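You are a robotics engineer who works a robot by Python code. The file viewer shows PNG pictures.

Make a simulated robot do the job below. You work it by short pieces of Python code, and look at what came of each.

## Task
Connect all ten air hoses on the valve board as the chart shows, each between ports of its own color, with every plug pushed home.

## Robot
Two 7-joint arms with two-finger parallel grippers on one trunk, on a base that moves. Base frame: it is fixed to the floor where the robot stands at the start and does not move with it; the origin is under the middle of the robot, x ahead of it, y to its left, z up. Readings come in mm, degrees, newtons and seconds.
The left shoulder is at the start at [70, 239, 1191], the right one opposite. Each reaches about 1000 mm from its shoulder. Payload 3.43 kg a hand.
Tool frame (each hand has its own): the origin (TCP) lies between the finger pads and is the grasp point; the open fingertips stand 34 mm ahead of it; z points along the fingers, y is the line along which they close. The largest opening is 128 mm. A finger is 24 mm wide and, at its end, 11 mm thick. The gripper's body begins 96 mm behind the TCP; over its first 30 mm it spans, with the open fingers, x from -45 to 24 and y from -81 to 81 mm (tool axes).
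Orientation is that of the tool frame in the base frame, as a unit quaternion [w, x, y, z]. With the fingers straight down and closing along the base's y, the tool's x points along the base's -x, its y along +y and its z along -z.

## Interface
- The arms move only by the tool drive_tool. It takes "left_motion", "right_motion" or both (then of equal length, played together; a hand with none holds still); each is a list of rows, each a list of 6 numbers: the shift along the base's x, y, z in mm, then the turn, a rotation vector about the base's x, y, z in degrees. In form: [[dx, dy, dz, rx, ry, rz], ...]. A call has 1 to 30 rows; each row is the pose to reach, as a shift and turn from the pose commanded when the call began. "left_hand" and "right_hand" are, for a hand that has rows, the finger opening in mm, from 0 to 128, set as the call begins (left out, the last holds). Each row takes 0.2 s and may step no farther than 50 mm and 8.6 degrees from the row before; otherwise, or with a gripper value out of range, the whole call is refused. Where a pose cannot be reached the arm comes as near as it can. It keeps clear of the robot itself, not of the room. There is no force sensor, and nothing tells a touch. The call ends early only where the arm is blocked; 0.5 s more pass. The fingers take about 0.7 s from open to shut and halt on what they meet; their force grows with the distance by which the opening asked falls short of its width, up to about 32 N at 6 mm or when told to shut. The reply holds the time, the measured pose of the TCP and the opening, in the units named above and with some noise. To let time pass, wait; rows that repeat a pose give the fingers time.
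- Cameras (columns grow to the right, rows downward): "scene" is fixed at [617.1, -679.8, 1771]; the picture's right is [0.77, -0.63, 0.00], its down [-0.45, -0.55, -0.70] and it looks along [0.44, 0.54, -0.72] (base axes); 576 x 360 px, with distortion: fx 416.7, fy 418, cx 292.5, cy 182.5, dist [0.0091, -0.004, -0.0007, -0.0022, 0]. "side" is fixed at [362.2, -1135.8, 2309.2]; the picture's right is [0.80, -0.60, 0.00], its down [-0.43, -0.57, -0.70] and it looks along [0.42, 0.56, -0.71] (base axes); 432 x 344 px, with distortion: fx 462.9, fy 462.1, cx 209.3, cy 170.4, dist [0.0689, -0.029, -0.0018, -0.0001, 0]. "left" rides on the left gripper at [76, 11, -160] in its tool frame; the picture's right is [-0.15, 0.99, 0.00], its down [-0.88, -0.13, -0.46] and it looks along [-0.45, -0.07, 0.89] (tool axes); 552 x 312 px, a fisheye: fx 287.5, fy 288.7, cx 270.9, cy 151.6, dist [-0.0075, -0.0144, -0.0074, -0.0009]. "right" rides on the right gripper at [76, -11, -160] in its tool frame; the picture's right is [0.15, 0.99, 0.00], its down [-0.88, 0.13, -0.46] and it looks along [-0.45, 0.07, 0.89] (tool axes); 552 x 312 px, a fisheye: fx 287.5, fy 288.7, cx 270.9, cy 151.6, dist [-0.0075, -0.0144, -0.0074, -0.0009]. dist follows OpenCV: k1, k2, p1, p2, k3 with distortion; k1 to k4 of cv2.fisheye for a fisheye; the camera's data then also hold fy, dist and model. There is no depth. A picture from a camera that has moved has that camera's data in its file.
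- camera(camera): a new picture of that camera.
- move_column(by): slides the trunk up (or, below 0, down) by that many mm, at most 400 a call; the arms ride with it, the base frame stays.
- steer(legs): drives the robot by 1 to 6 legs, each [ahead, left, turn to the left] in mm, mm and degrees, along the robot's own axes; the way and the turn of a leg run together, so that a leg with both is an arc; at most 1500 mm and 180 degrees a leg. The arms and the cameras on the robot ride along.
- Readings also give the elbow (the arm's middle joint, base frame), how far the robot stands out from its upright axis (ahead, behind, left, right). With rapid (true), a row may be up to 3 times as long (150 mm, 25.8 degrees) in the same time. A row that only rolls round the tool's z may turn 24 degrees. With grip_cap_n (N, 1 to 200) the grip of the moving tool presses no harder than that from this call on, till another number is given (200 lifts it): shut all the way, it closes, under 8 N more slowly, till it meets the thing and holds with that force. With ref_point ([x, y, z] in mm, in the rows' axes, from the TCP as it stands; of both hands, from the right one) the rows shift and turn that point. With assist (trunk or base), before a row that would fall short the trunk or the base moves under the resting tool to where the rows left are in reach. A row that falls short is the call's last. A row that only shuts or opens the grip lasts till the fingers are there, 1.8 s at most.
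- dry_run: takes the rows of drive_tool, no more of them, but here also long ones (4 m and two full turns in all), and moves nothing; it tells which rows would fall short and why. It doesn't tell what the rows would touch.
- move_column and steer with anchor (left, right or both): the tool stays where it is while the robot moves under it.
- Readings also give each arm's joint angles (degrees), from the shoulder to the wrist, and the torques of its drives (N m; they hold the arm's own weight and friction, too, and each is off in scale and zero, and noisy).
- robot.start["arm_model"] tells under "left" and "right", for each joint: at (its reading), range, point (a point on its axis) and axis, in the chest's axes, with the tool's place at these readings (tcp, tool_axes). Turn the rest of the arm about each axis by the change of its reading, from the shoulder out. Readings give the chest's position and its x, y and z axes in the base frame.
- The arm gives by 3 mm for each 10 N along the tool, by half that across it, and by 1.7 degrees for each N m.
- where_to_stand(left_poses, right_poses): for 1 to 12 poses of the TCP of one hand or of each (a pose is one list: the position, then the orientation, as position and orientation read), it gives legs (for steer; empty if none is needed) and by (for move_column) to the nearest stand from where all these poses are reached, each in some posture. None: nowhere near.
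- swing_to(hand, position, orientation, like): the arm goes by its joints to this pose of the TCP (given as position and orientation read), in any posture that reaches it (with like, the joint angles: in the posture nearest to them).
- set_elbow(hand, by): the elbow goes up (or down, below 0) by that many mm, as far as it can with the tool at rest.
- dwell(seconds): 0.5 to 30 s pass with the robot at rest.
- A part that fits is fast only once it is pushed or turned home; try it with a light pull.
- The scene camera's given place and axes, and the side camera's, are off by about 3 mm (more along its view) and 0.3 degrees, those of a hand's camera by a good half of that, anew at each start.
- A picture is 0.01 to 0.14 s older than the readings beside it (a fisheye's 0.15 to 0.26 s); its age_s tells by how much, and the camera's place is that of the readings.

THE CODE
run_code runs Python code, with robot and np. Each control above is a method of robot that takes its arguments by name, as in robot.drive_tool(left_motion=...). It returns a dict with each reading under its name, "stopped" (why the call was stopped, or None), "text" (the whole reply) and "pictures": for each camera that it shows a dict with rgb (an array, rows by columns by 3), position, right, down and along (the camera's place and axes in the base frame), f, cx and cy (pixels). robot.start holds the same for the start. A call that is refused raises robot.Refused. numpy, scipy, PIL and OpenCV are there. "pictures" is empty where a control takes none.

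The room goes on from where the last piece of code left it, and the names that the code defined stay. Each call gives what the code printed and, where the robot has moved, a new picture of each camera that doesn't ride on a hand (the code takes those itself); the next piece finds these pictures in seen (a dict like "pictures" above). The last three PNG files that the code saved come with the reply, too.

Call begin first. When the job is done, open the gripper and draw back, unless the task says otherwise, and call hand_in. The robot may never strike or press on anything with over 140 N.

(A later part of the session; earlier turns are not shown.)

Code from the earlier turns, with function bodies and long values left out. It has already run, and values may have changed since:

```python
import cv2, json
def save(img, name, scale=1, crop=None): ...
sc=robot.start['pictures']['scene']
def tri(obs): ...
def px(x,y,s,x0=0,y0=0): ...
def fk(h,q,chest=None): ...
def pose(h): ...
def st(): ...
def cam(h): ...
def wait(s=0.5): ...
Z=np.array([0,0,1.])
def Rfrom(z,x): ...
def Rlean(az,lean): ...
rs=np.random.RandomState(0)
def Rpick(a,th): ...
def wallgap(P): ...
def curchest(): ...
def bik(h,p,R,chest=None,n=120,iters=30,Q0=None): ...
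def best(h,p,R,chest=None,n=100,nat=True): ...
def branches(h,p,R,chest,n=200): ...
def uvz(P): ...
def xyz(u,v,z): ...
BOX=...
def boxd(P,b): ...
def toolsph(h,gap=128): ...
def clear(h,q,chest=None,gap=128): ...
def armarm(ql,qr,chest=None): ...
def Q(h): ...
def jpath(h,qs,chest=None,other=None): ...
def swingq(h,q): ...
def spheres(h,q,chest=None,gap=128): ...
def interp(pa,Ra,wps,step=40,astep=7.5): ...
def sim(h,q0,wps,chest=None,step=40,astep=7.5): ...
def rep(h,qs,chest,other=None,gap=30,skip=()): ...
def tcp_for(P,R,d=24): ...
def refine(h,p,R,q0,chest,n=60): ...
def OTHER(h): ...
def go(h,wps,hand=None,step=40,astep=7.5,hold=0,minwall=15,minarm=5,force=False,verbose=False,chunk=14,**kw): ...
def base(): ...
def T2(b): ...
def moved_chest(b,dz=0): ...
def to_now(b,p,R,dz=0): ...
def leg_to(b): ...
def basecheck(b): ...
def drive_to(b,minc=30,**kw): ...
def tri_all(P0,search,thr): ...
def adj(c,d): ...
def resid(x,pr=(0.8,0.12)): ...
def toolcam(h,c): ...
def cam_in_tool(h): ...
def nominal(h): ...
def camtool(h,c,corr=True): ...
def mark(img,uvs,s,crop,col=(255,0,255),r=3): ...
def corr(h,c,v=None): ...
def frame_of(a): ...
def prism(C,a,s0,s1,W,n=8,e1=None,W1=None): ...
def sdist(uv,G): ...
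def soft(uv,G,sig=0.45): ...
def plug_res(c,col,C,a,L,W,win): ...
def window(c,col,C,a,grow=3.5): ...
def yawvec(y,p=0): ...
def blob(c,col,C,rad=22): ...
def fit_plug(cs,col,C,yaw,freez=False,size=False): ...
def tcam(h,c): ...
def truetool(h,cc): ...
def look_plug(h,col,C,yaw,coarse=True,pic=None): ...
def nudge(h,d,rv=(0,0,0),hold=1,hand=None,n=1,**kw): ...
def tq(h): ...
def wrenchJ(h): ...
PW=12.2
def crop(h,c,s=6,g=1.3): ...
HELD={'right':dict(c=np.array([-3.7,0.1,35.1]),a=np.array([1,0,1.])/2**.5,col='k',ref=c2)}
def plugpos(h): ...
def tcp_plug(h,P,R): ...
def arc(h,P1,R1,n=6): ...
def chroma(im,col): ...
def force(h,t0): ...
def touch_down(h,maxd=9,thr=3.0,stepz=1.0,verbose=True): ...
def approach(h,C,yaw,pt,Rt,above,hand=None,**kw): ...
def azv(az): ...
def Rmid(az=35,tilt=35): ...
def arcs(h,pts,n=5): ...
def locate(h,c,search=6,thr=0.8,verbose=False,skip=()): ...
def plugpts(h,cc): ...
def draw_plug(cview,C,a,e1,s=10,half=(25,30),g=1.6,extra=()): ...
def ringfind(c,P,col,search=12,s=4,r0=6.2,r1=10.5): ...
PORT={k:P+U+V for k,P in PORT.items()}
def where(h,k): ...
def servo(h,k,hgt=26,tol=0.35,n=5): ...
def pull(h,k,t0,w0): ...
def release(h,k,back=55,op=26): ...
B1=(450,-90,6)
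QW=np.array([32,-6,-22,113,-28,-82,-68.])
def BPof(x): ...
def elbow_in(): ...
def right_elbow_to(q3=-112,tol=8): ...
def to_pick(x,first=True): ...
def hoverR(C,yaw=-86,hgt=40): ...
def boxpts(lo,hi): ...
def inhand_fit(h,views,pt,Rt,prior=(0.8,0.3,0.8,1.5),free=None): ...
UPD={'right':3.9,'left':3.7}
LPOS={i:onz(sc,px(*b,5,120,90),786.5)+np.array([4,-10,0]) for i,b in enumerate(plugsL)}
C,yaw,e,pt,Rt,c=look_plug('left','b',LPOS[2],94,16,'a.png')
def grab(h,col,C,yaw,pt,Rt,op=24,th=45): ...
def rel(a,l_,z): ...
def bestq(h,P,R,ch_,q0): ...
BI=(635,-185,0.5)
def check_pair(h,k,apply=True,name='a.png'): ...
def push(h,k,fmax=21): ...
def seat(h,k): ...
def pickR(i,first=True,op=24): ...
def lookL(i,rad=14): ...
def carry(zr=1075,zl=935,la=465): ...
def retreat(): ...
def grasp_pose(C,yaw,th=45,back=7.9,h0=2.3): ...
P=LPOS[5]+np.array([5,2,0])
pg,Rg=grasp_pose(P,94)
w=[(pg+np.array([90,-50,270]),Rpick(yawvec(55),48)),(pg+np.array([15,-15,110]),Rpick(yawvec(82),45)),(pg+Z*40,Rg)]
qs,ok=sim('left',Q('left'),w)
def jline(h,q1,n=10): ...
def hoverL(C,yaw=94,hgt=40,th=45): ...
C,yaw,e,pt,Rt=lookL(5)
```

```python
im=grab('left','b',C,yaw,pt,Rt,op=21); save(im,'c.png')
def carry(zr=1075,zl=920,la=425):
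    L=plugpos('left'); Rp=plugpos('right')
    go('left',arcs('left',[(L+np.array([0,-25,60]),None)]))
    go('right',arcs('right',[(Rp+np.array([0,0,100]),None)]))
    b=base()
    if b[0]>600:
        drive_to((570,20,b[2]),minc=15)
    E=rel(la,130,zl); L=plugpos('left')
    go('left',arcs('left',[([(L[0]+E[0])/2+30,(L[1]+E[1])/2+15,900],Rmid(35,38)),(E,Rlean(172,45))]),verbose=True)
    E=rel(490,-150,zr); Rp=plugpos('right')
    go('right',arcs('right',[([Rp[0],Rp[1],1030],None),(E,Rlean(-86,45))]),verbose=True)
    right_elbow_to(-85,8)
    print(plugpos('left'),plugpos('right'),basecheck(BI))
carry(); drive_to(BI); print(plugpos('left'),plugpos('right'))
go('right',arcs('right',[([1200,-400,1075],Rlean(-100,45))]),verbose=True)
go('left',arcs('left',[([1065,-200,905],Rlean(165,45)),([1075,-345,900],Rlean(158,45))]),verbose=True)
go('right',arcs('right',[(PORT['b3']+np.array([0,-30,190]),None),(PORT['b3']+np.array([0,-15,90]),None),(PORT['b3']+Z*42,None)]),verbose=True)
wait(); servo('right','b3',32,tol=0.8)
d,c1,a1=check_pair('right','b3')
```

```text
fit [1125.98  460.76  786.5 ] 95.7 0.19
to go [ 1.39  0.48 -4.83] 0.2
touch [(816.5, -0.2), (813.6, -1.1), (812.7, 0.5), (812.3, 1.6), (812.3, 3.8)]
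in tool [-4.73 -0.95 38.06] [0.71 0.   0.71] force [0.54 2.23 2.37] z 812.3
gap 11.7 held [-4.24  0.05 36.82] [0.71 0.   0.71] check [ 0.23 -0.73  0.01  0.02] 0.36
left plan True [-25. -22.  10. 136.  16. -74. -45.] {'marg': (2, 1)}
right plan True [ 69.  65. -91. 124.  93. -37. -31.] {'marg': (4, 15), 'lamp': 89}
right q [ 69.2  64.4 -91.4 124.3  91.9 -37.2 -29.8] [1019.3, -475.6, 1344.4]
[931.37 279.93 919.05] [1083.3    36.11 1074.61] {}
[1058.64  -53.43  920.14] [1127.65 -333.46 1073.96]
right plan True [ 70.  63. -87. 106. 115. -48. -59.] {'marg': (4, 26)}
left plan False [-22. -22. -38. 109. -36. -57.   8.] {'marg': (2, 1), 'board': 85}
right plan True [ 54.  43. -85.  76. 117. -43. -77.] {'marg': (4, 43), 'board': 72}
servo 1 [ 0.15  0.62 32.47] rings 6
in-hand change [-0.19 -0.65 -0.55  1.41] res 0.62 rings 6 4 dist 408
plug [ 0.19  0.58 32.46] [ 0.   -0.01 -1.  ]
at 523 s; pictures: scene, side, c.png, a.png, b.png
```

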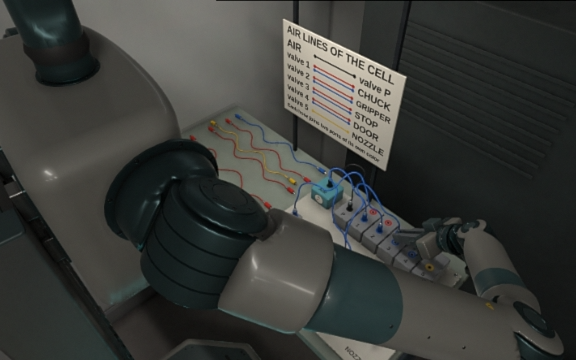

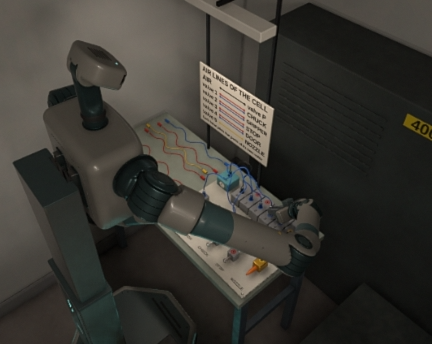

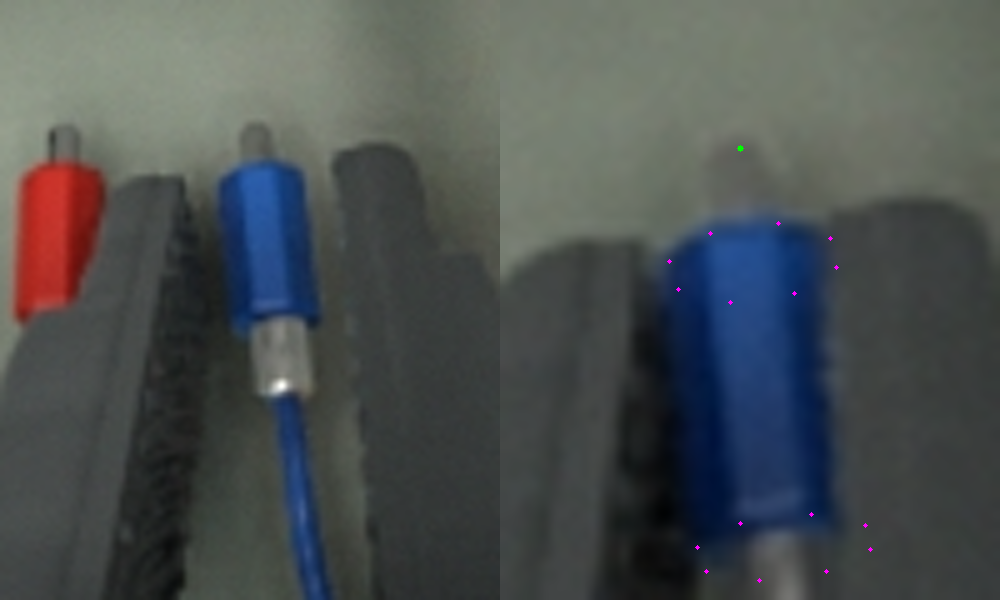

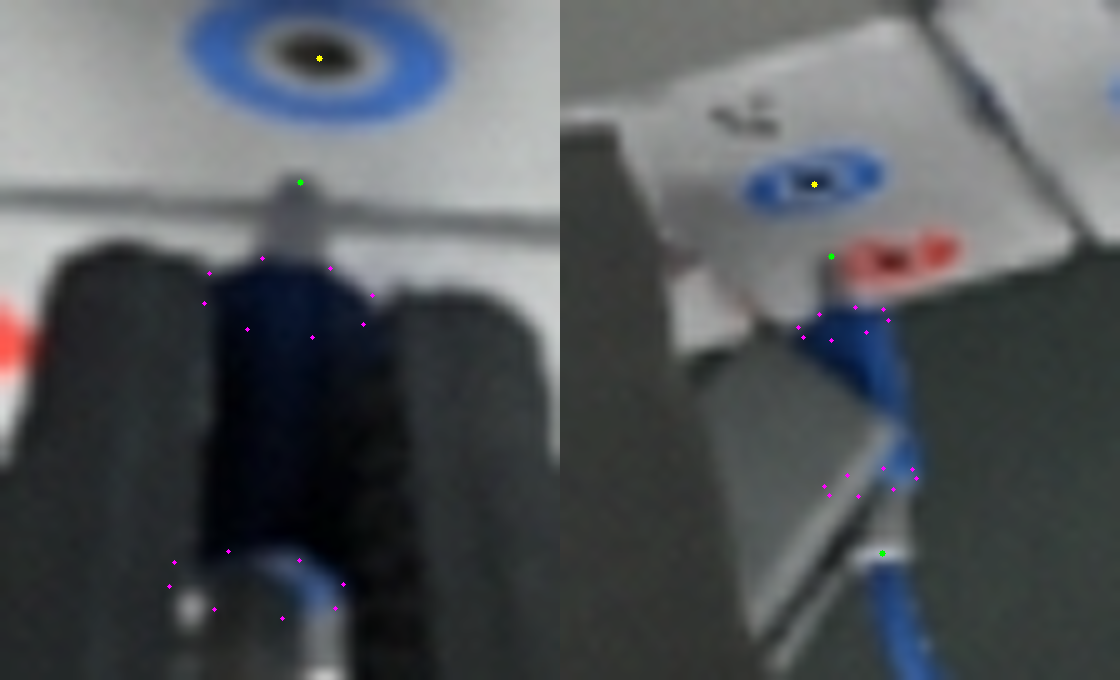

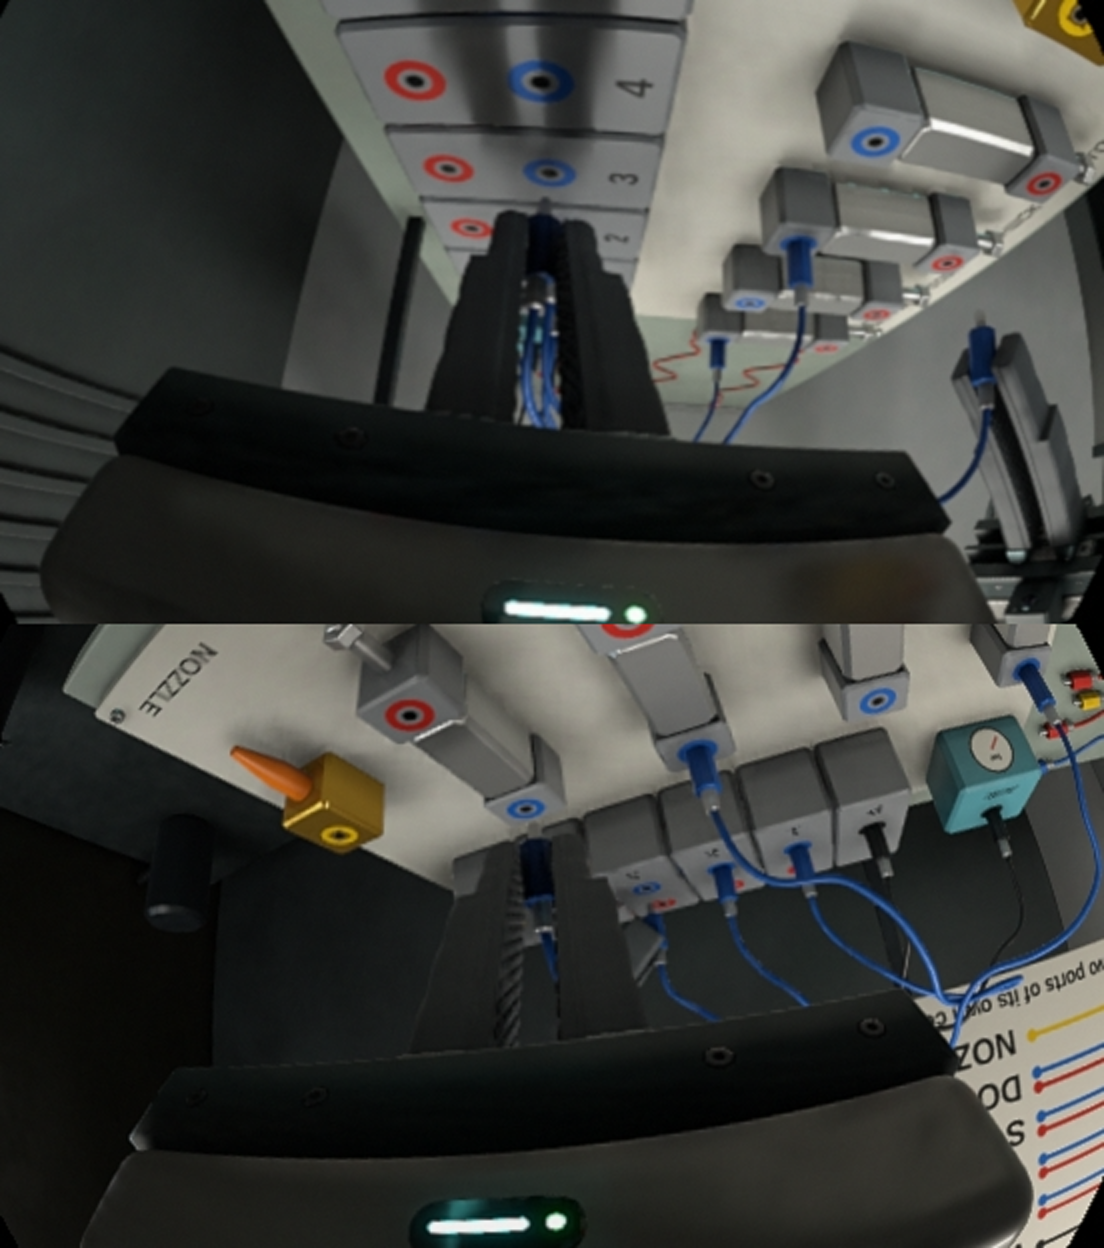

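```python
HELD['right']['c'][1]=-0.2
seat('right','b3'); release('right','b3')
go('right',[([1215,-490,945],Rlean(-85,42))],hand=110,verbose=True)
go('left',arcs('left',[(PORT['STb']+Z*65,Rlean(160,45)),(PORT['STb']+Z*42,None)]),verbose=True)
wait(); servo('left','STb',32,tol=0.8)
d,c1,a1=check_pair('left','STb')
```

```text
servo 4 [-0.17  0.36 26.08] rings 6
push 24.1/1 21.5/1 20.5/2 19.5/3 18.7/4 17.9/5 17.1/9 16.5/10 15.6/13 13.2/9 12.3/9 11.6/11 11.6/15 11.6/18 11.5/21 11.5/23
end [ 0.27  0.37 11.52] [-2.92 -1.38 22.74] rings 5
pull [ 2.68  1.67 -4.34] height 11.65 was 11.52
b3 SEATED
right plan True [ 57.  53. -83.  76. 121. -61. -95.] {'marg': (5, 43)}
left plan True [  2. -12. -51.  94. -32. -67.  36.] {'marg': (2, 11), 'board': 55}
servo 1 [-0.   -0.37 32.26] rings 3
in-hand change [-0.51  0.65  0.61  1.94] res 0.33 rings 3 6 dist 350
plug [-0.05 -0.37 32.19] [ 0. -0. -1.]
at 550 s; pictures: scene, side, c.png, a.png, b.png
```

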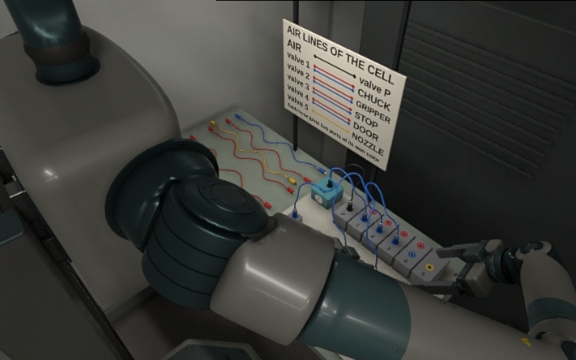

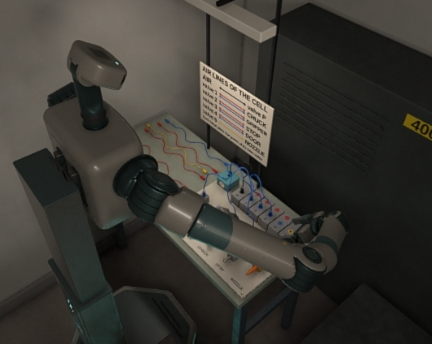

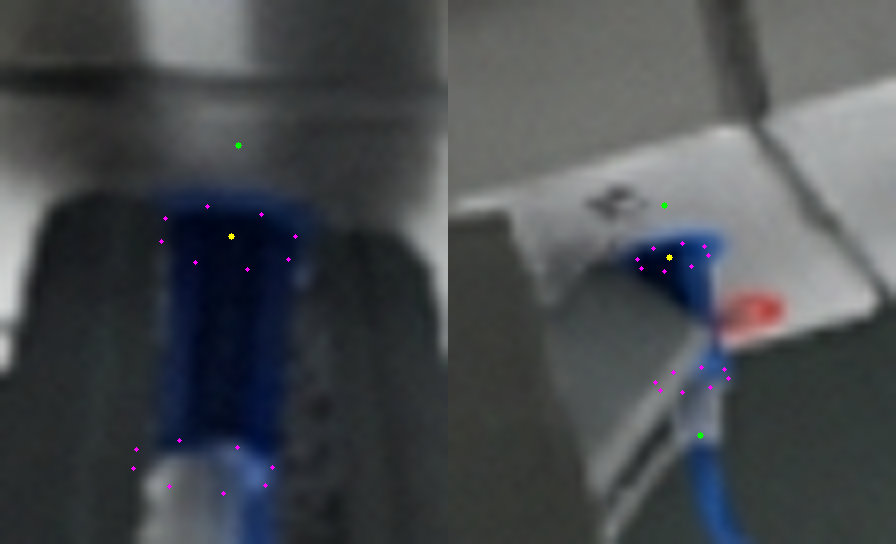

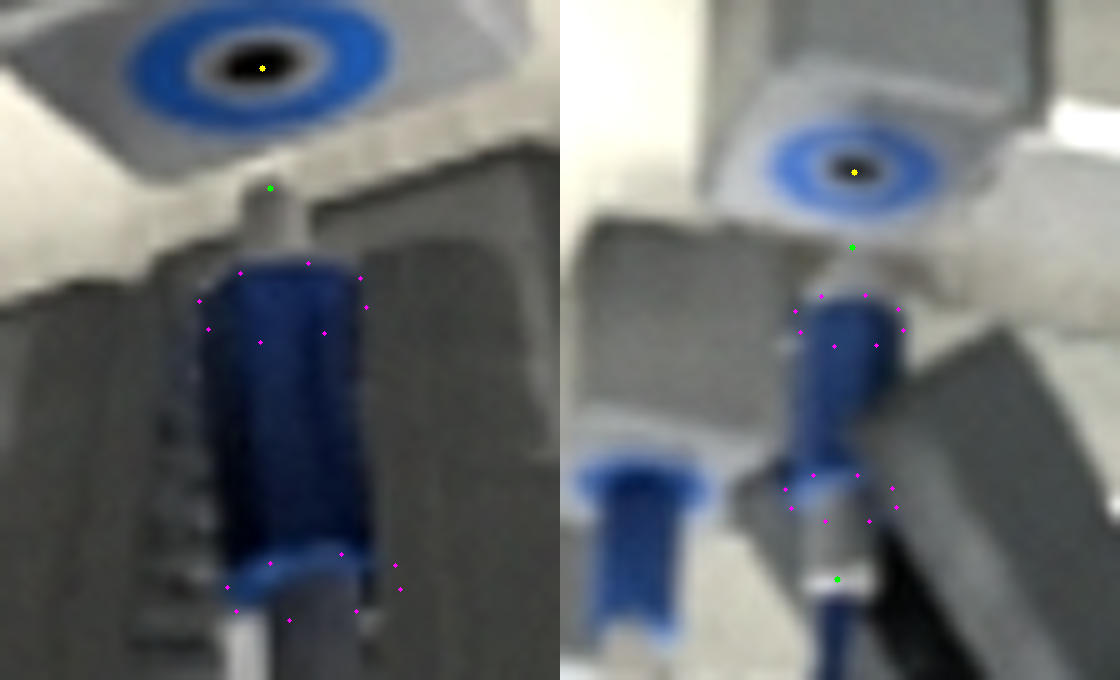

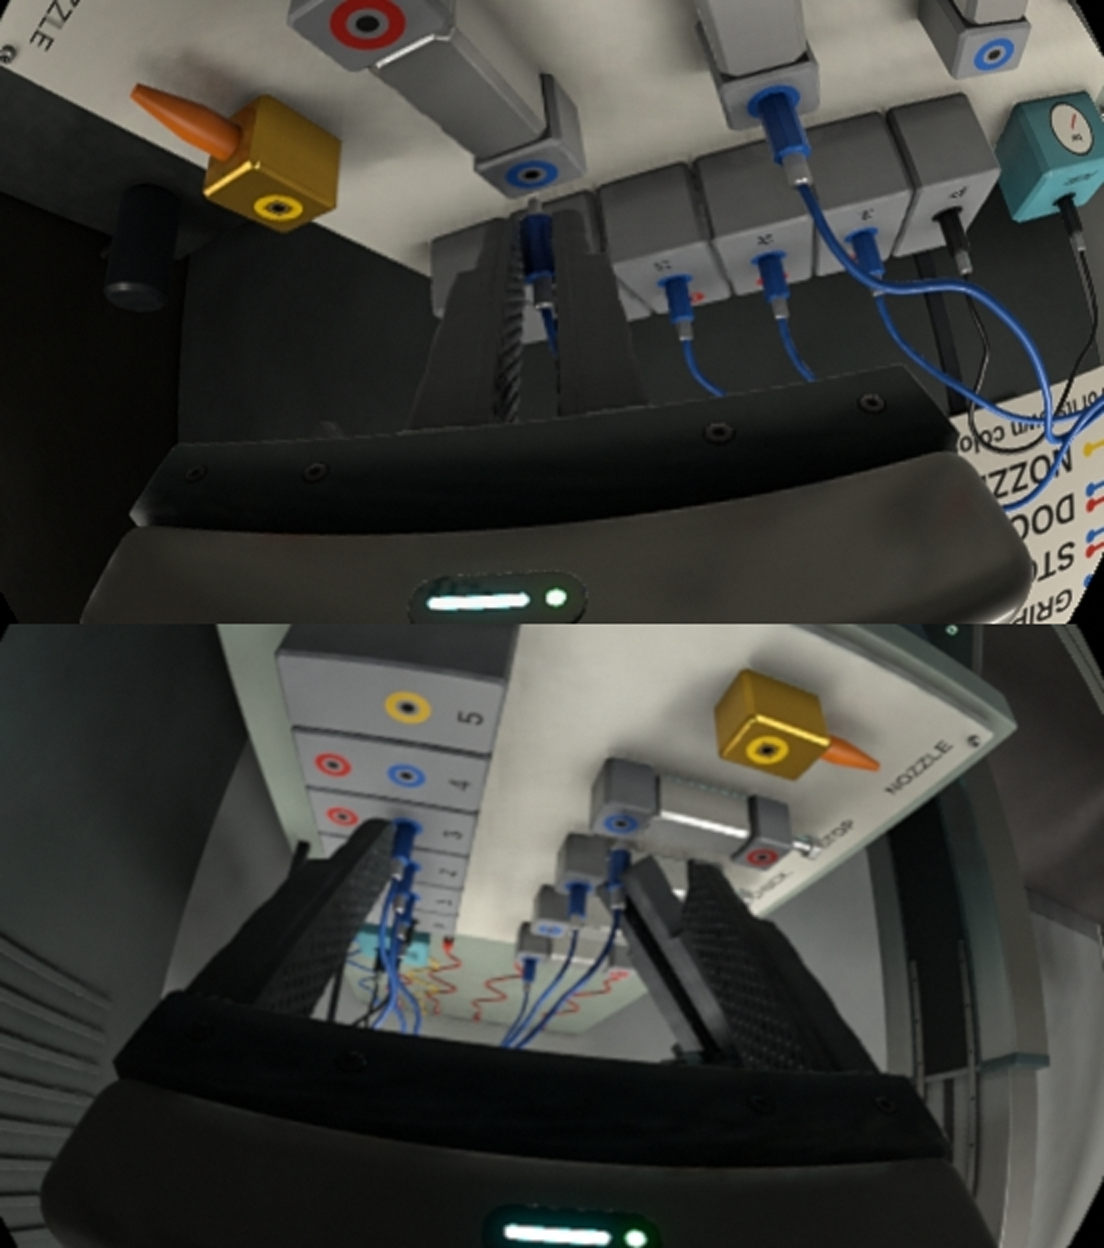

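```python
HELD['left']['c']=HELD['left']['c']+0.5*HELD['left']['a']+np.array([0,0.2,0])
seat('left','STb'); release('left','STb')
def retreat():
    p,R=pose('left')
    go('left',[([min(p[0],1030),p[1],max(p[2],935)],None),([1030,min(p[1]+250,-20),955],Rlean(170,52))],hand=36,verbose=True)
    p,R=pose('right')
    go('right',[([p[0],min(p[1]-20,-430),p[2]+30],None),([min(p[0],1200),min(p[1]-20,-430),1130],Rlean(-105,40))],hand=36,verbose=True)
retreat(); wait()
cl=cam('left');cr=cam('right'); save(np.vstack([cl['rgb'],cr['rgb']]),'b.png',2)
```

```text
servo 4 [ 0.17 -0.18 26.32] rings 3
push 24.2/0 21.1/-1 20.3/2 19.4/4 18.5/3 17.7/6 16.9/7 16.2/8 15.9/10 15.2/14 12.4/10 11.2/11 11.1/12 11.0/16 11.0/19 11.0/24
end [ 0.45  0.18 10.96] [-3.84  3.21 24.28] rings 3
pull [ 2.27 -2.73 -5.43] height 11.05 was 10.96
STb SEATED
left plan True [ -4.  25. -59. 133. -33. -79.  55.] {'marg': (4, 11), 'board': 81}
right plan True [ 70.  71. -81. 104. 114. -56. -57.] {'marg': (4, 40)}
at 578 s; pictures: scene, side, c.png, b.png
```

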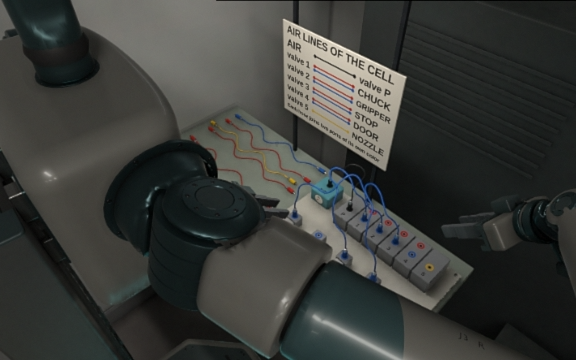

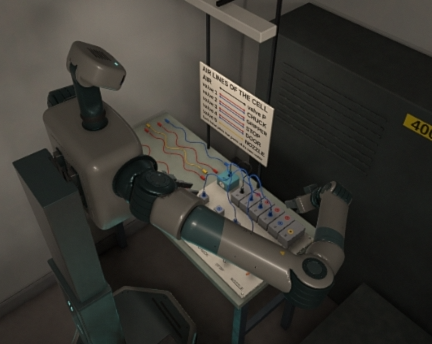

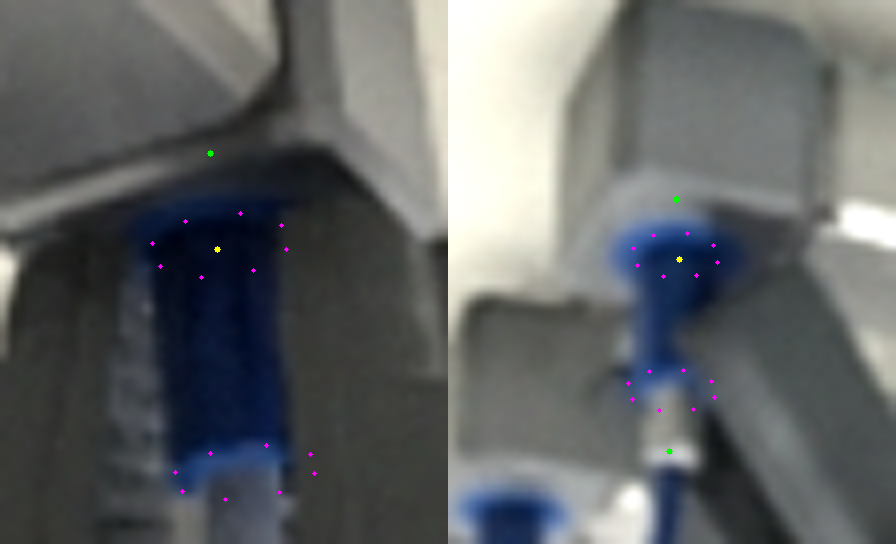

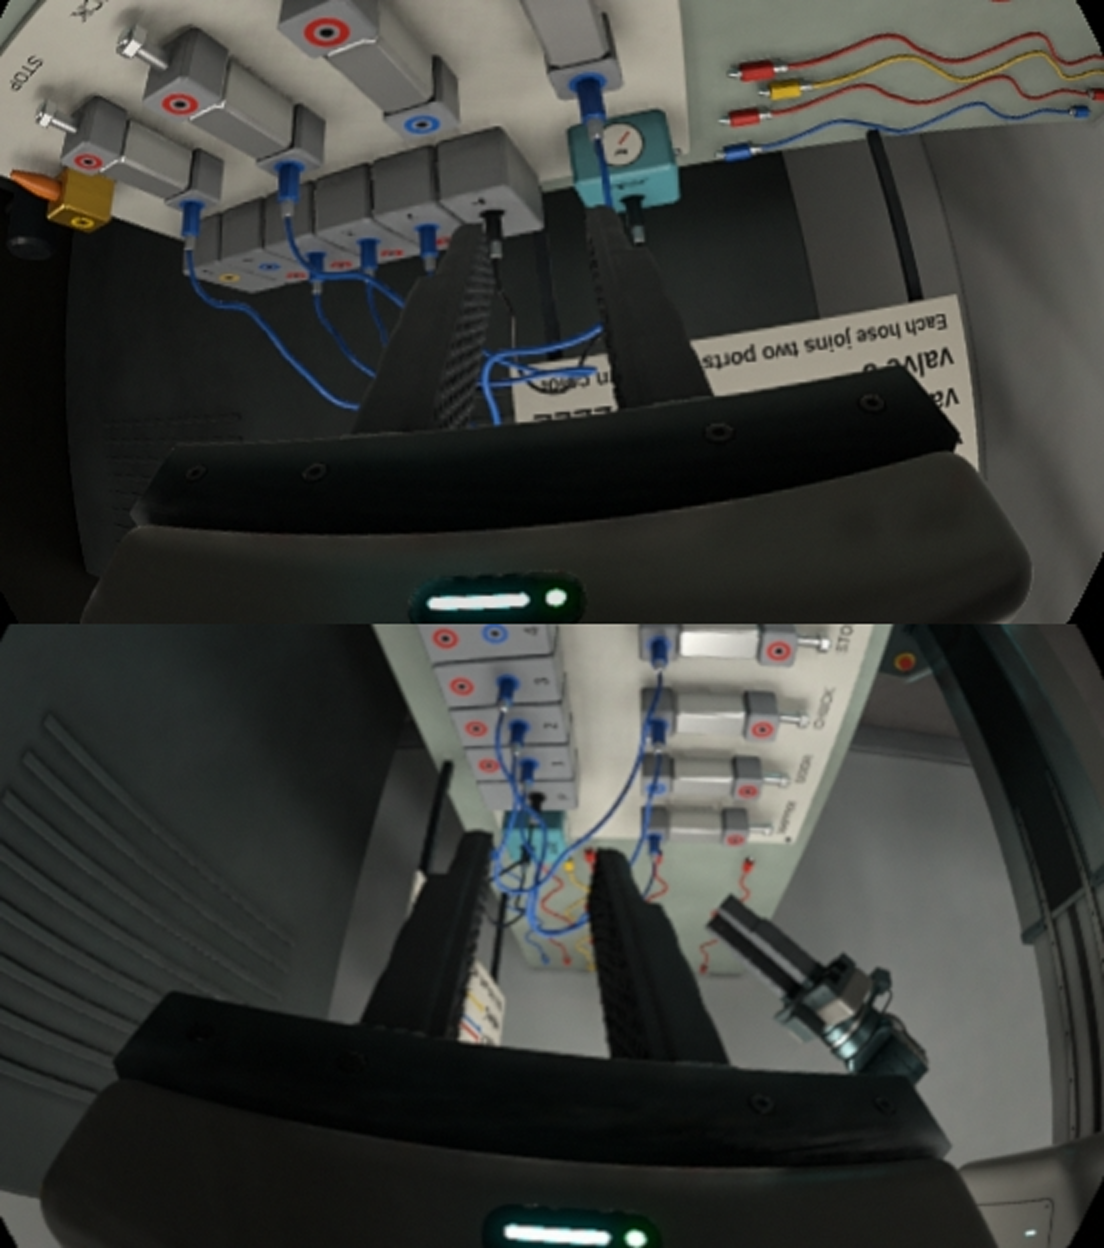

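```python
def to_pickL():
    drive_to(B1)
    BP=(700,32,18.4)
    go('right',[to_now(BP,[1170,-90,1140],Rlean(-110,30))],hand=36,verbose=True)
    p,R,_,_=fk('left',QW)
    go('left',[(p,R)],hand=36,verbose=True); elbow_in()
    print(basecheck(BP)); drive_to(BP,minc=25)
to_pickL(); st()
P=LPOS[9]+np.array([6,2,0])
for yaw_ in(94,82):
    pg,Rg=grasp_pose(P,yaw_)
    Qs,pts,mg=bik('left',pg,Rg,None,Q0=np.array([30,-4,-30,50,-30,-90,-80])+rs.randn(60,7)*15)
    print(len(Qs))
    for j in(0,len(Qs)//3,len(Qs)//2): print(yaw_,np.round(Qs[j]),rep('left',Qs[j][None],None,Q('right')))
```

```text
right plan False [ 72.  80. -87. 143.  70. -55.  13.] {'marg': (4, 1)}
Traceback (most recent call last):
  File "code81", line 9, in <module>
    to_pickL(); st()
    ~~~~~~~~^^
  File "code81", line 5, in to_pickL
    go('right',[to_now(BP,[1170,-90,1140],Rlean(-110,30))],hand=36,verbose=True)
    ~~^^^^^^^^^^^^^^^^^^^^^^^^^^^^^^^^^^^^^^^^^^^^^^^^^^^^^^^^^^^^^^^^^^^^^^^^^^
  File "code27", line 22, in go
    if first or 'row' in d['text']: raise RuntimeError(d['text'])
                                    ^^^^^^^^^^^^^^^^^^^^^^^^^^^^^
RuntimeError: right hand would fall short: row 5 (row 5: joint 4 at its end (1 is at the shoulder); short by 7.0 mm and 1.0 degrees; the last pose is in reach with the trunk moved by -200.0 mm; with assist the robot looks for a place from which the rows are in reach)
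at 581 s; pictures: scene, side
```

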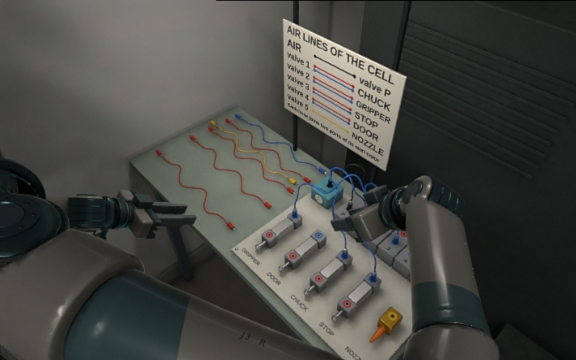

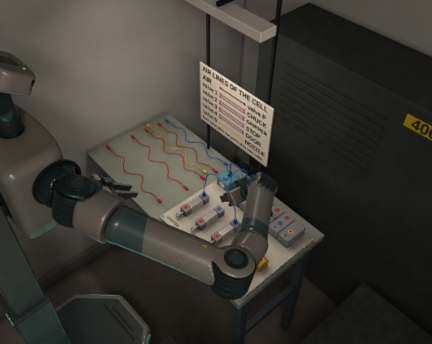

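```python
def to_pickL(first=True):
    if first: drive_to(B1)
    BP=(700,32,18.4)
    go('right',[to_now(BP,[1205,20,1105],Rlean(-86,45))],hand=36,verbose=True)
    p,R,_,_=fk('left',QW)
    go('left',[(p,R)],hand=36,verbose=True); elbow_in()
    print(basecheck(BP)); drive_to(BP,minc=25)
to_pickL(False); st()
P=LPOS[9]+np.array([6,2,0])
for yaw_ in(94,82):
    pg,Rg=grasp_pose(P,yaw_)
    Qs,pts,mg=bik('left',pg,Rg,None,Q0=np.array([30,-4,-30,50,-30,-90,-80])+rs.randn(60,7)*15)
    print(len(Qs))
    for j in(0,len(Qs)//3,len(Qs)//2): print(yaw_,np.round(Qs[j]),rep('left',Qs[j][None],None,Q('right')))
```

```text
right plan True [ 67.  65. -88. 127.  90. -39. -28.] {'marg': (4, 17)}
left plan True [ 58.  23. -64. 114.  -5. -97. -22.] {'marg': (4, 9)}
{'lchart': 33, 'lpost1': 54, 'rchart': 38, 'rpost2': 64}
left [1365.2  369.9 1255. ] z [0.83, 0.46, -0.33] x [-0.48, 0.88, 0.02] gap 35.8 q [32.3, -5.2, -23.2, 114.1, -27.8, -83.3, -67.0] elb [955.2, 312.9, 1074.5]
right [1207.1   19.7 1105.2] z [-0.1, 0.7, -0.71] x [0.1, -0.7, -0.71] gap 35.8 q [65.5, 65.3, -86.4, 127.3, 89.1, -39.3, -27.1] elb [1145.4, -466.0, 1336.3]
base [707.4, 38.5, 18.5] chest [711.9, 33.6, 1419.9] out [774.0, 299.0, 302.0, 689.0] t 592.6
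58
94 [ 43.  -4. -49.  32. -12. -86. -65.] {'marg': (2, 19), 'table': 26, 'chart': -11, 'post1': 25, 'wall': 81}
94 [ 41.  -7. -33.  32. -28. -84. -70.] {'marg': (2, 16), 'table': 26, 'chart': -11, 'post1': 25, 'wall': 81}
94 [ 40.  -8. -31.  32. -29. -84. -70.] {'marg': (2, 15), 'table': 26, 'chart': -11, 'post1': 25, 'wall': 81}
60
82 [ 37.   3. -52.  50. -13. -87. -73.] {'marg': (2, 26), 'table': 26, 'chart': 5, 'post1': 39, 'wall': 67}
82 [ 33.  -2. -35.  50. -28. -84. -81.] {'marg': (2, 21), 'table': 26, 'chart': 5, 'post1': 39, 'wall': 75}
82 [ 31.  -4. -30.  50. -33. -82. -83.] {'marg': (2, 19), 'table': 26, 'chart': 5, 'post1': 39, 'wall': 75}
at 593 s; pictures: scene, side
```

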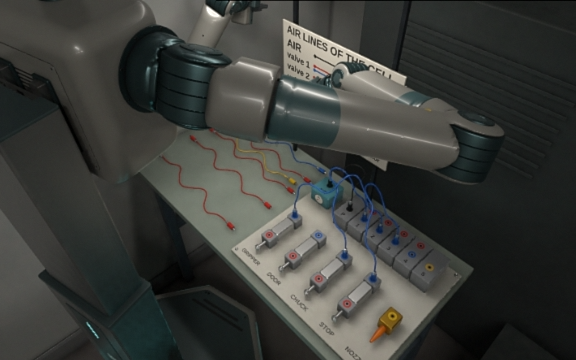

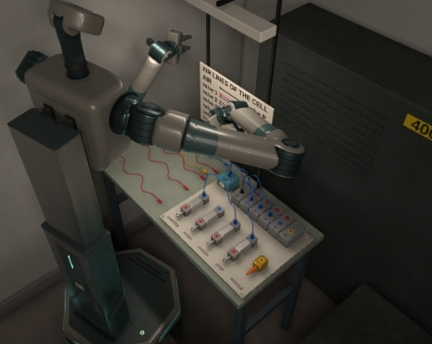

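```python
print('chart corner',[ (uvz(P_),np.round(e_,1)) for P_,e_ in [tri([(corr('left',cl),px(957,296,2)),(sc,px(524,324,3,110,0))])]])
def grasp_pose(C,yaw,th=45,back=None,h0=2.3):
    a=yawvec(yaw+YOFF[0]); R=Rpick(a,th)
    if back is None: back=7.9+24*(np.cos(np.radians(th))-np.cos(np.radians(45)))
    corner=np.array(C)-a*back+Z*(h0-PW/2)
    return corner-R@np.array([-12,0,34.]),R
YOFF=[-9]
def hoverL(C,yaw=94,hgt=40,th=45,minwall=15):
    pg,Rg=grasp_pose(C,yaw,th); top=pg+np.array([0,-12,85])
    q0=np.array([7,-8,-13,95,-50,-95,-97]) if C[0]-base()[0]<500 else np.array([30,-5,-30,65,-33,-90,-85])
    Qs,pts,mg=bik('left',top,Rg,None,Q0=q0+rs.randn(40,7)*12)
    q1=Qs[np.argmin(np.abs(Qs[:,1]+6)+np.abs(Qs[:,4]+45)*0.05)]
    w=jline('left',q1,12)[:-1]+[(top,Rg),(pg+Z*hgt,Rg)]
    tips=np.array([p+R[:,2]*36 for p,R in w]); print('tip to wall',round(wallgap(tips).min()))
    go('left',w,hand=36,verbose=True,chunk=7,minwall=minwall); wait()
hoverL(P,94,40,38)
C,yaw,e,pt,Rt,c=look_plug('left','b',P,94,14,'b.png'); print('L',C,round(yaw,1),round(e,2)); save(c['rgb'],'c.png',2); st(); print(clear('left',Q('left'),None,36))
```

```text
chart corner [(array([1329.88,  115.21,  955.82]), array([2.3, 1.4]))]
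tip to wall 65
left plan True [ 32.  -1. -30.  62. -23. -92. -88.] {'marg': (6, 16), 'table': 72, 'chart': 5, 'post1': 40, 'wall': 74}
Traceback (most recent call last):
  File "code83", line 17, in <module>
    hoverL(P,94,40,38)
    ~~~~~~^^^^^^^^^^^^
  File "code83", line 16, in hoverL
    go('left',w,hand=36,verbose=True,chunk=7,minwall=minwall); wait()
    ~~^^^^^^^^^^^^^^^^^^^^^^^^^^^^^^^^^^^^^^^^^^^^^^^^^^^^^^^
  File "code27", line 16, in go
    if bad and not force: raise RuntimeError(f'clearance {w}')
                          ^^^^^^^^^^^^^^^^^^^^^^^^^^^^^^^^^^^^
RuntimeError: clearance {'marg': (6, 16), 'table': 72, 'chart': 5, 'post1': 40, 'wall': 74}
at 593 s; pictures: none, as the robot has not moved
```

```python
def hoverL(C,yaw=94,hgt=40,th=45,minwall=15,dx=0):
    pg,Rg=grasp_pose(C,yaw,th); top=pg+np.array([dx,-12 if dx==0 else 0,85])
    q0=np.array([7,-8,-13,95,-50,-95,-97]) if C[0]-base()[0]<500 else np.array([30,-5,-30,65,-33,-90,-85])
    Qs,pts,mg=bik('left',top,Rg,None,Q0=q0+rs.randn(40,7)*12)
    q1=Qs[np.argmin(np.abs(Qs[:,1]+6)+np.abs(Qs[:,4]+45)*0.05)]
    w=jline('left',q1,12)[:-1]+[(top,Rg),(pg+Z*hgt,Rg)]
    tips=np.array([p+R[:,2]*36 for p,R in w]); print('tip to wall',round(wallgap(tips).min()))
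    go('left',w,hand=36,verbose=True,chunk=7,minwall=minwall); wait()
pg,Rg=grasp_pose(P,94,38); q_=bik('left',pg,Rg,None,Q0=np.array([30,-4,-30,50,-30,-90,-80])+rs.randn(10,7)*5)[0][0]; print(clear('left',q_,None,24))
hoverL(P,94,35,38,dx=-50)
C,yaw,e,pt,Rt,c=look_plug('left','b',P,94,14,'b.png'); print('L',C,round(yaw,1),round(e,2)); save(c['rgb'],'c.png',2); st(); print(clear('left',Q('left'),None,36))
```

```text
{'table': 28.760455335241318, 'board': 277.1647800053285, 'chart': 18.840415002986106, 'post1': 54.39833074901183, 'post2': 391.3422403805671, 'wall': 74.11051482619365, 'cab': 843.8711750380533, 'black': 307.04790235865875, 'lamp': 321.87041042982383}
tip to wall 62
left plan True [ 32.  -1. -30.  61. -23. -91. -88.] {'marg': (6, 11), 'table': 67, 'chart': 19, 'post1': 54, 'wall': 67}
L [1298.3   469.29  786.5 ] 96.3 0.19
left [1296.4  450.7  852.8] z [0.05, 0.61, -0.79] x [0.07, 0.79, 0.61] gap 35.8 q [32.3, -0.6, -30.1, 60.8, -22.8, -91.5, -87.2] elb [945.0, 342.1, 1074.3]
right [1207.6   19.8 1104.9] z [-0.1, 0.7, -0.71] x [0.1, -0.7, -0.71] gap 35.8 q [65.4, 65.3, -86.4, 127.2, 89.1, -39.3, -27.2] elb [1145.7, -462.7, 1334.8]
base [707.4, 38.5, 18.5] chest [712.9, 33.9, 1419.7] out [733.0, 299.0, 306.0, 689.0] t 597.2
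{'table': 66.6500262643873, 'board': 297.05767376219546, 'chart': 18.722661489215312, 'post1': 54.14340948112647, 'post2': 390.3728326932597, 'wall': 74.42694523787668, 'cab': 844.0804793822648, 'black': 308.4622772672197, 'lamp': 327.58905481529354}
at 597 s; pictures: scene, side, b.png, c.png
```

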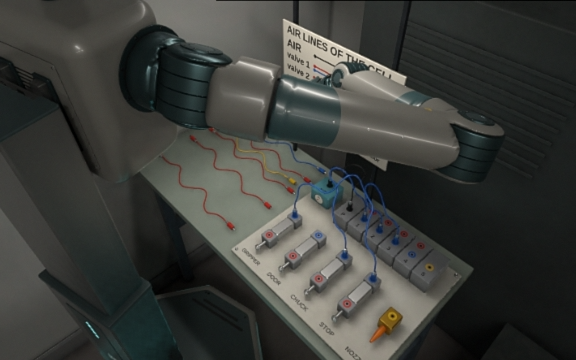

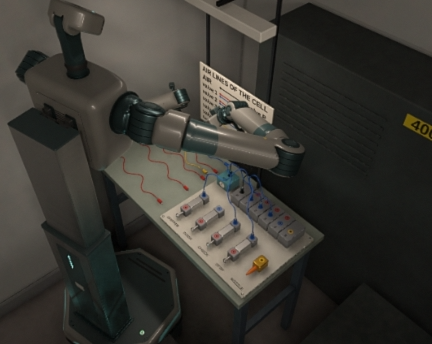

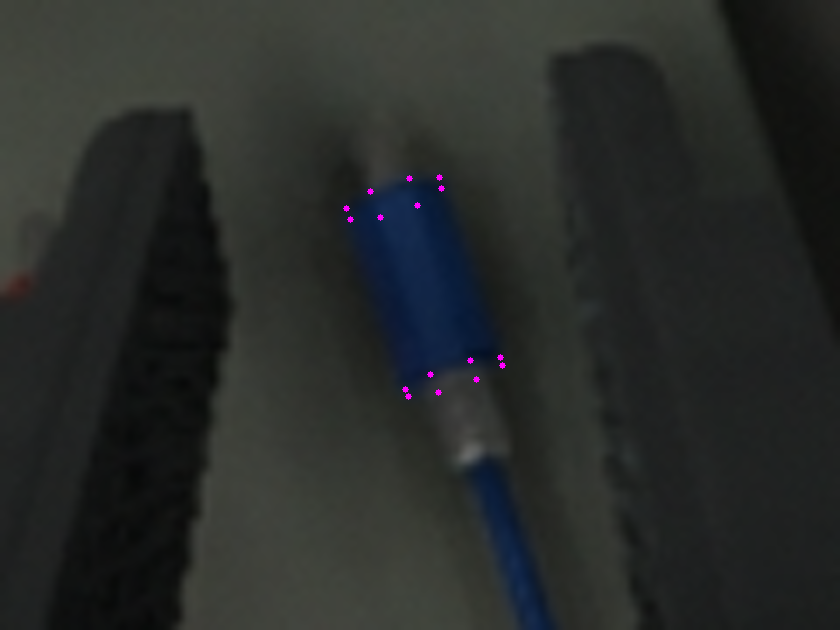

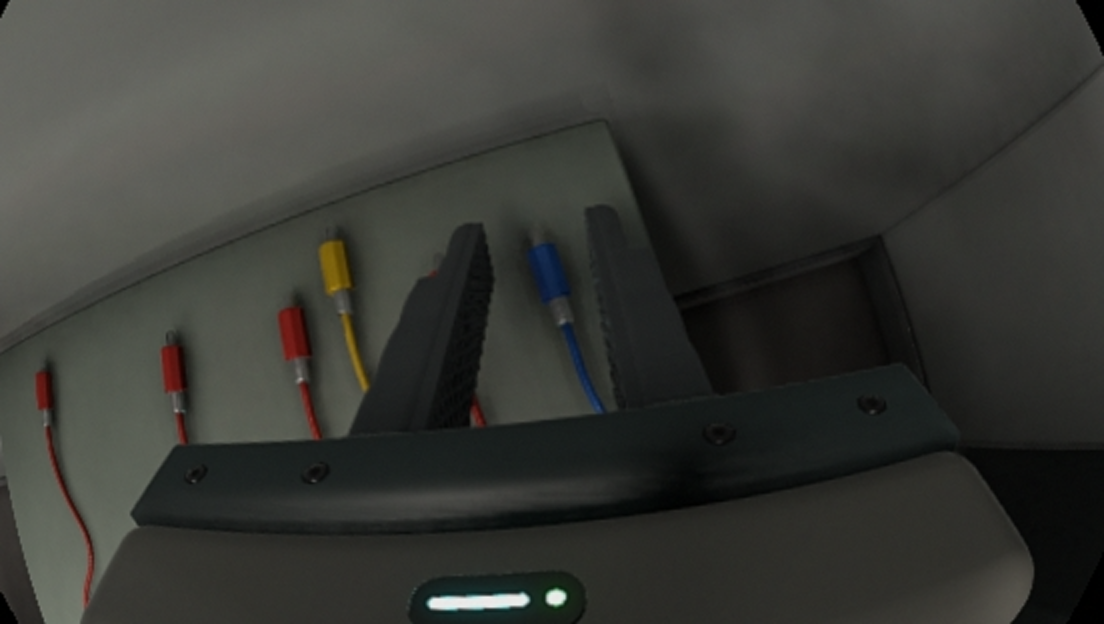

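```python
YOFF=[-11]
im=grab('left','b',C,yaw,pt,Rt,op=27,th=38); save(im,'a.png'); YOFF=[0]
print(Q('left'))
qd=np.array([34,-6,-22,108,-28,-82,-68.])
pd_,Rd,_,_=fk('left',qd); print(pd_,Rd@HELD['left']['a'])
```

```text
fit [1298.46  468.5   786.5 ] 96.7 0.24
to go [-1.13 -0.15 -4.14] 0.27
touch [(816.2, -0.5), (814.3, -0.1), (813.8, 0.8), (814.4, 4.3)]
in tool [-2.7   0.75 37.03] [ 0.77 -0.17  0.61] force [0.78 1.25 3.21] z 814.4
gap 11.9 held [-2.65  0.05 36.89] [0.79 0.   0.62] check [-0.55  0.11  0.    0.01] 0.47
[ 32.5  -1.1 -30.2  57.9 -23.1 -89.7 -85.2]
[1385.56  377.41 1241.6 ] [ 0.11  0.98 -0.18]
at 607 s; pictures: scene, side, a.png
```

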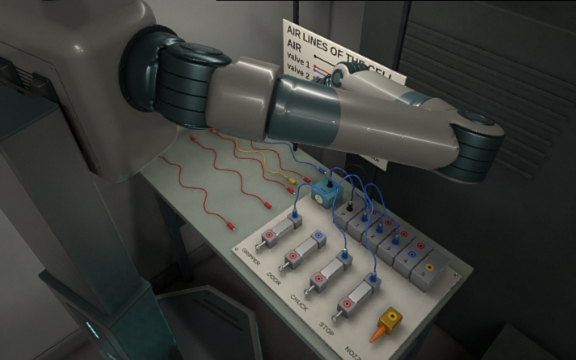

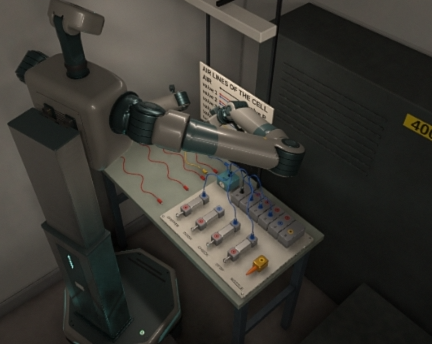

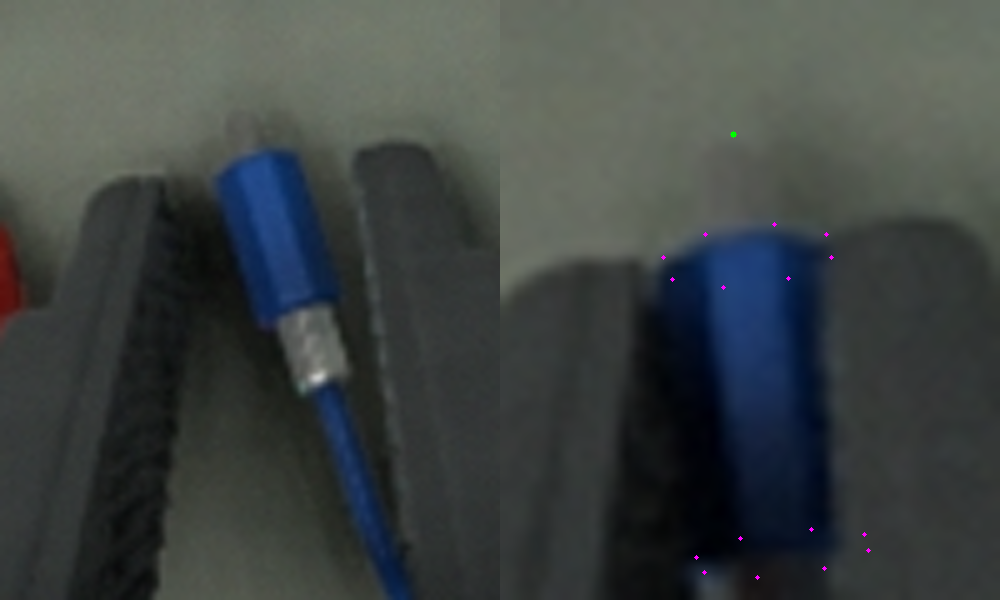

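```python
HELD['left']['c']=HELD['left']['c']-0.7*HELD['left']['a']
go('left',arcs('left',[([1265,462,890],None)]),verbose=True)
Rw=Rfrom([0.74,0.60,-0.30],[-0.62,0.78,0.03]); pw=tcp_plug('left',[1290,425,1285],Rw)
Qs,pts,mg=bik('left',pw,Rw,None,Q0=QW+rs.randn(40,7)*10); q1=Qs[np.argmin(np.abs(Qs[:,1]+7))]; print(np.round(q1))
w=jline('left',q1,14)[:-1]+[(pw,Rw)]
print(np.round([p+R@HELD['left']['c'] for p,R in w]))
go('left',w[:8],verbose=True,chunk=4,step=25); wait()
cr=cam('right'); save(cr['rgb'],'a.png',2)
```

```text
left plan True [  29.    2.  -30.   79.  -23. -105.  -93.] {'marg': (6, 10), 'table': 82, 'chart': 21, 'post1': 56, 'wall': 73}
[ 29.  -7. -21. 130. -38. -94. -74.]
[[1282.  455.  914.]
 [1296.  447.  940.]
 [1308.  440.  966.]
 [1318.  434.  994.]
 [1326.  429. 1023.]
 [1332.  425. 1052.]
 [1335.  422. 1082.]
 [1336.  419. 1112.]
 [1334.  418. 1142.]
 [1330.  418. 1172.]
 [1324.  418. 1201.]
 [1315.  420. 1230.]
 [1304.  422. 1258.]
 [1290.  425. 1285.]]
left plan True [  30.   -1.  -28.  109.  -29. -101.  -79.] {'marg': (6, 10), 'chart': 28, 'post1': 58, 'wall': 74}
at 615 s; pictures: scene, side, a.png
```

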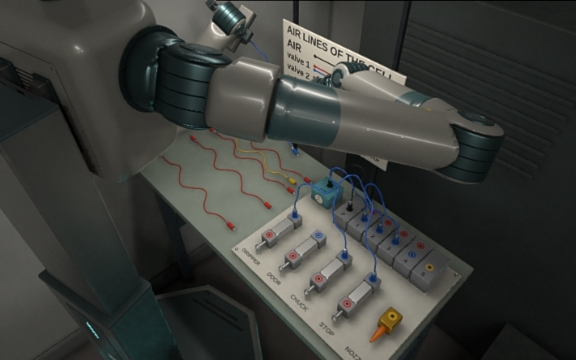

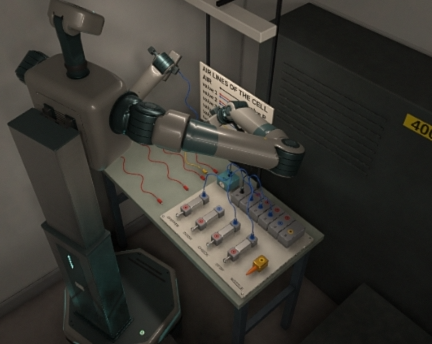

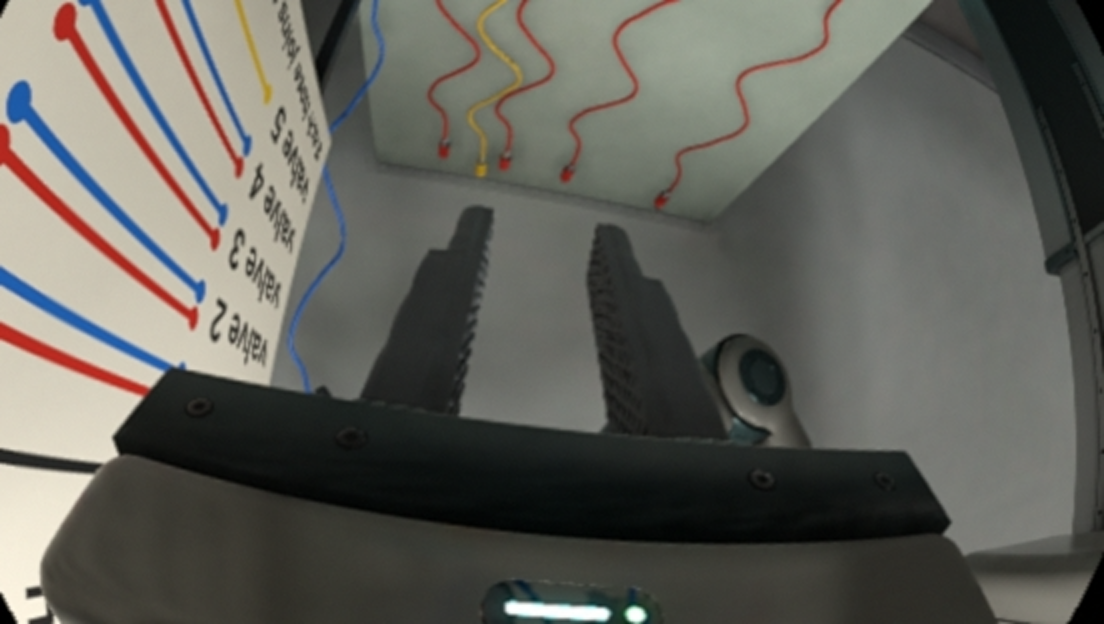

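```python
go('left',w[8:],verbose=True,chunk=8,step=15); wait(1.5)
s1=cam('scene'); s2=cam('side')
save(np.hstack([cv2.resize(s1['rgb'][0:220,180:380],None,fx=3,fy=3,interpolation=cv2.INTER_CUBIC),cv2.resize(s2['rgb'][0:220,100:300],None,fx=3,fy=3,interpolation=cv2.INTER_CUBIC)]),'b.png')
cr=cam('right'); save(cr['rgb'],'a.png',2); st()
```

```text
left plan True [ 31.  -3. -25. 131. -37. -99. -71.] {'marg': (4, 13), 'chart': 59}
left [1260.5  405.9 1297. ] z [0.74, 0.6, -0.3] x [-0.62, 0.78, 0.03] gap 11.9 q [30.6, -3.0, -24.5, 130.7, -37.2, -98.2, -71.0] elb [942.2, 327.3, 1067.6]
right [1207.5   19.8 1104.9] z [-0.1, 0.7, -0.71] x [0.11, -0.7, -0.71] gap 35.8 q [65.4, 65.3, -86.4, 127.2, 89.2, -39.3, -27.2] elb [1146.1, -464.7, 1336.1]
base [707.4, 38.5, 18.5] chest [711.4, 33.7, 1420.1] out [682.0, 299.0, 300.0, 689.0] t 619.9
at 620 s; pictures: scene, side, b.png, a.png
```

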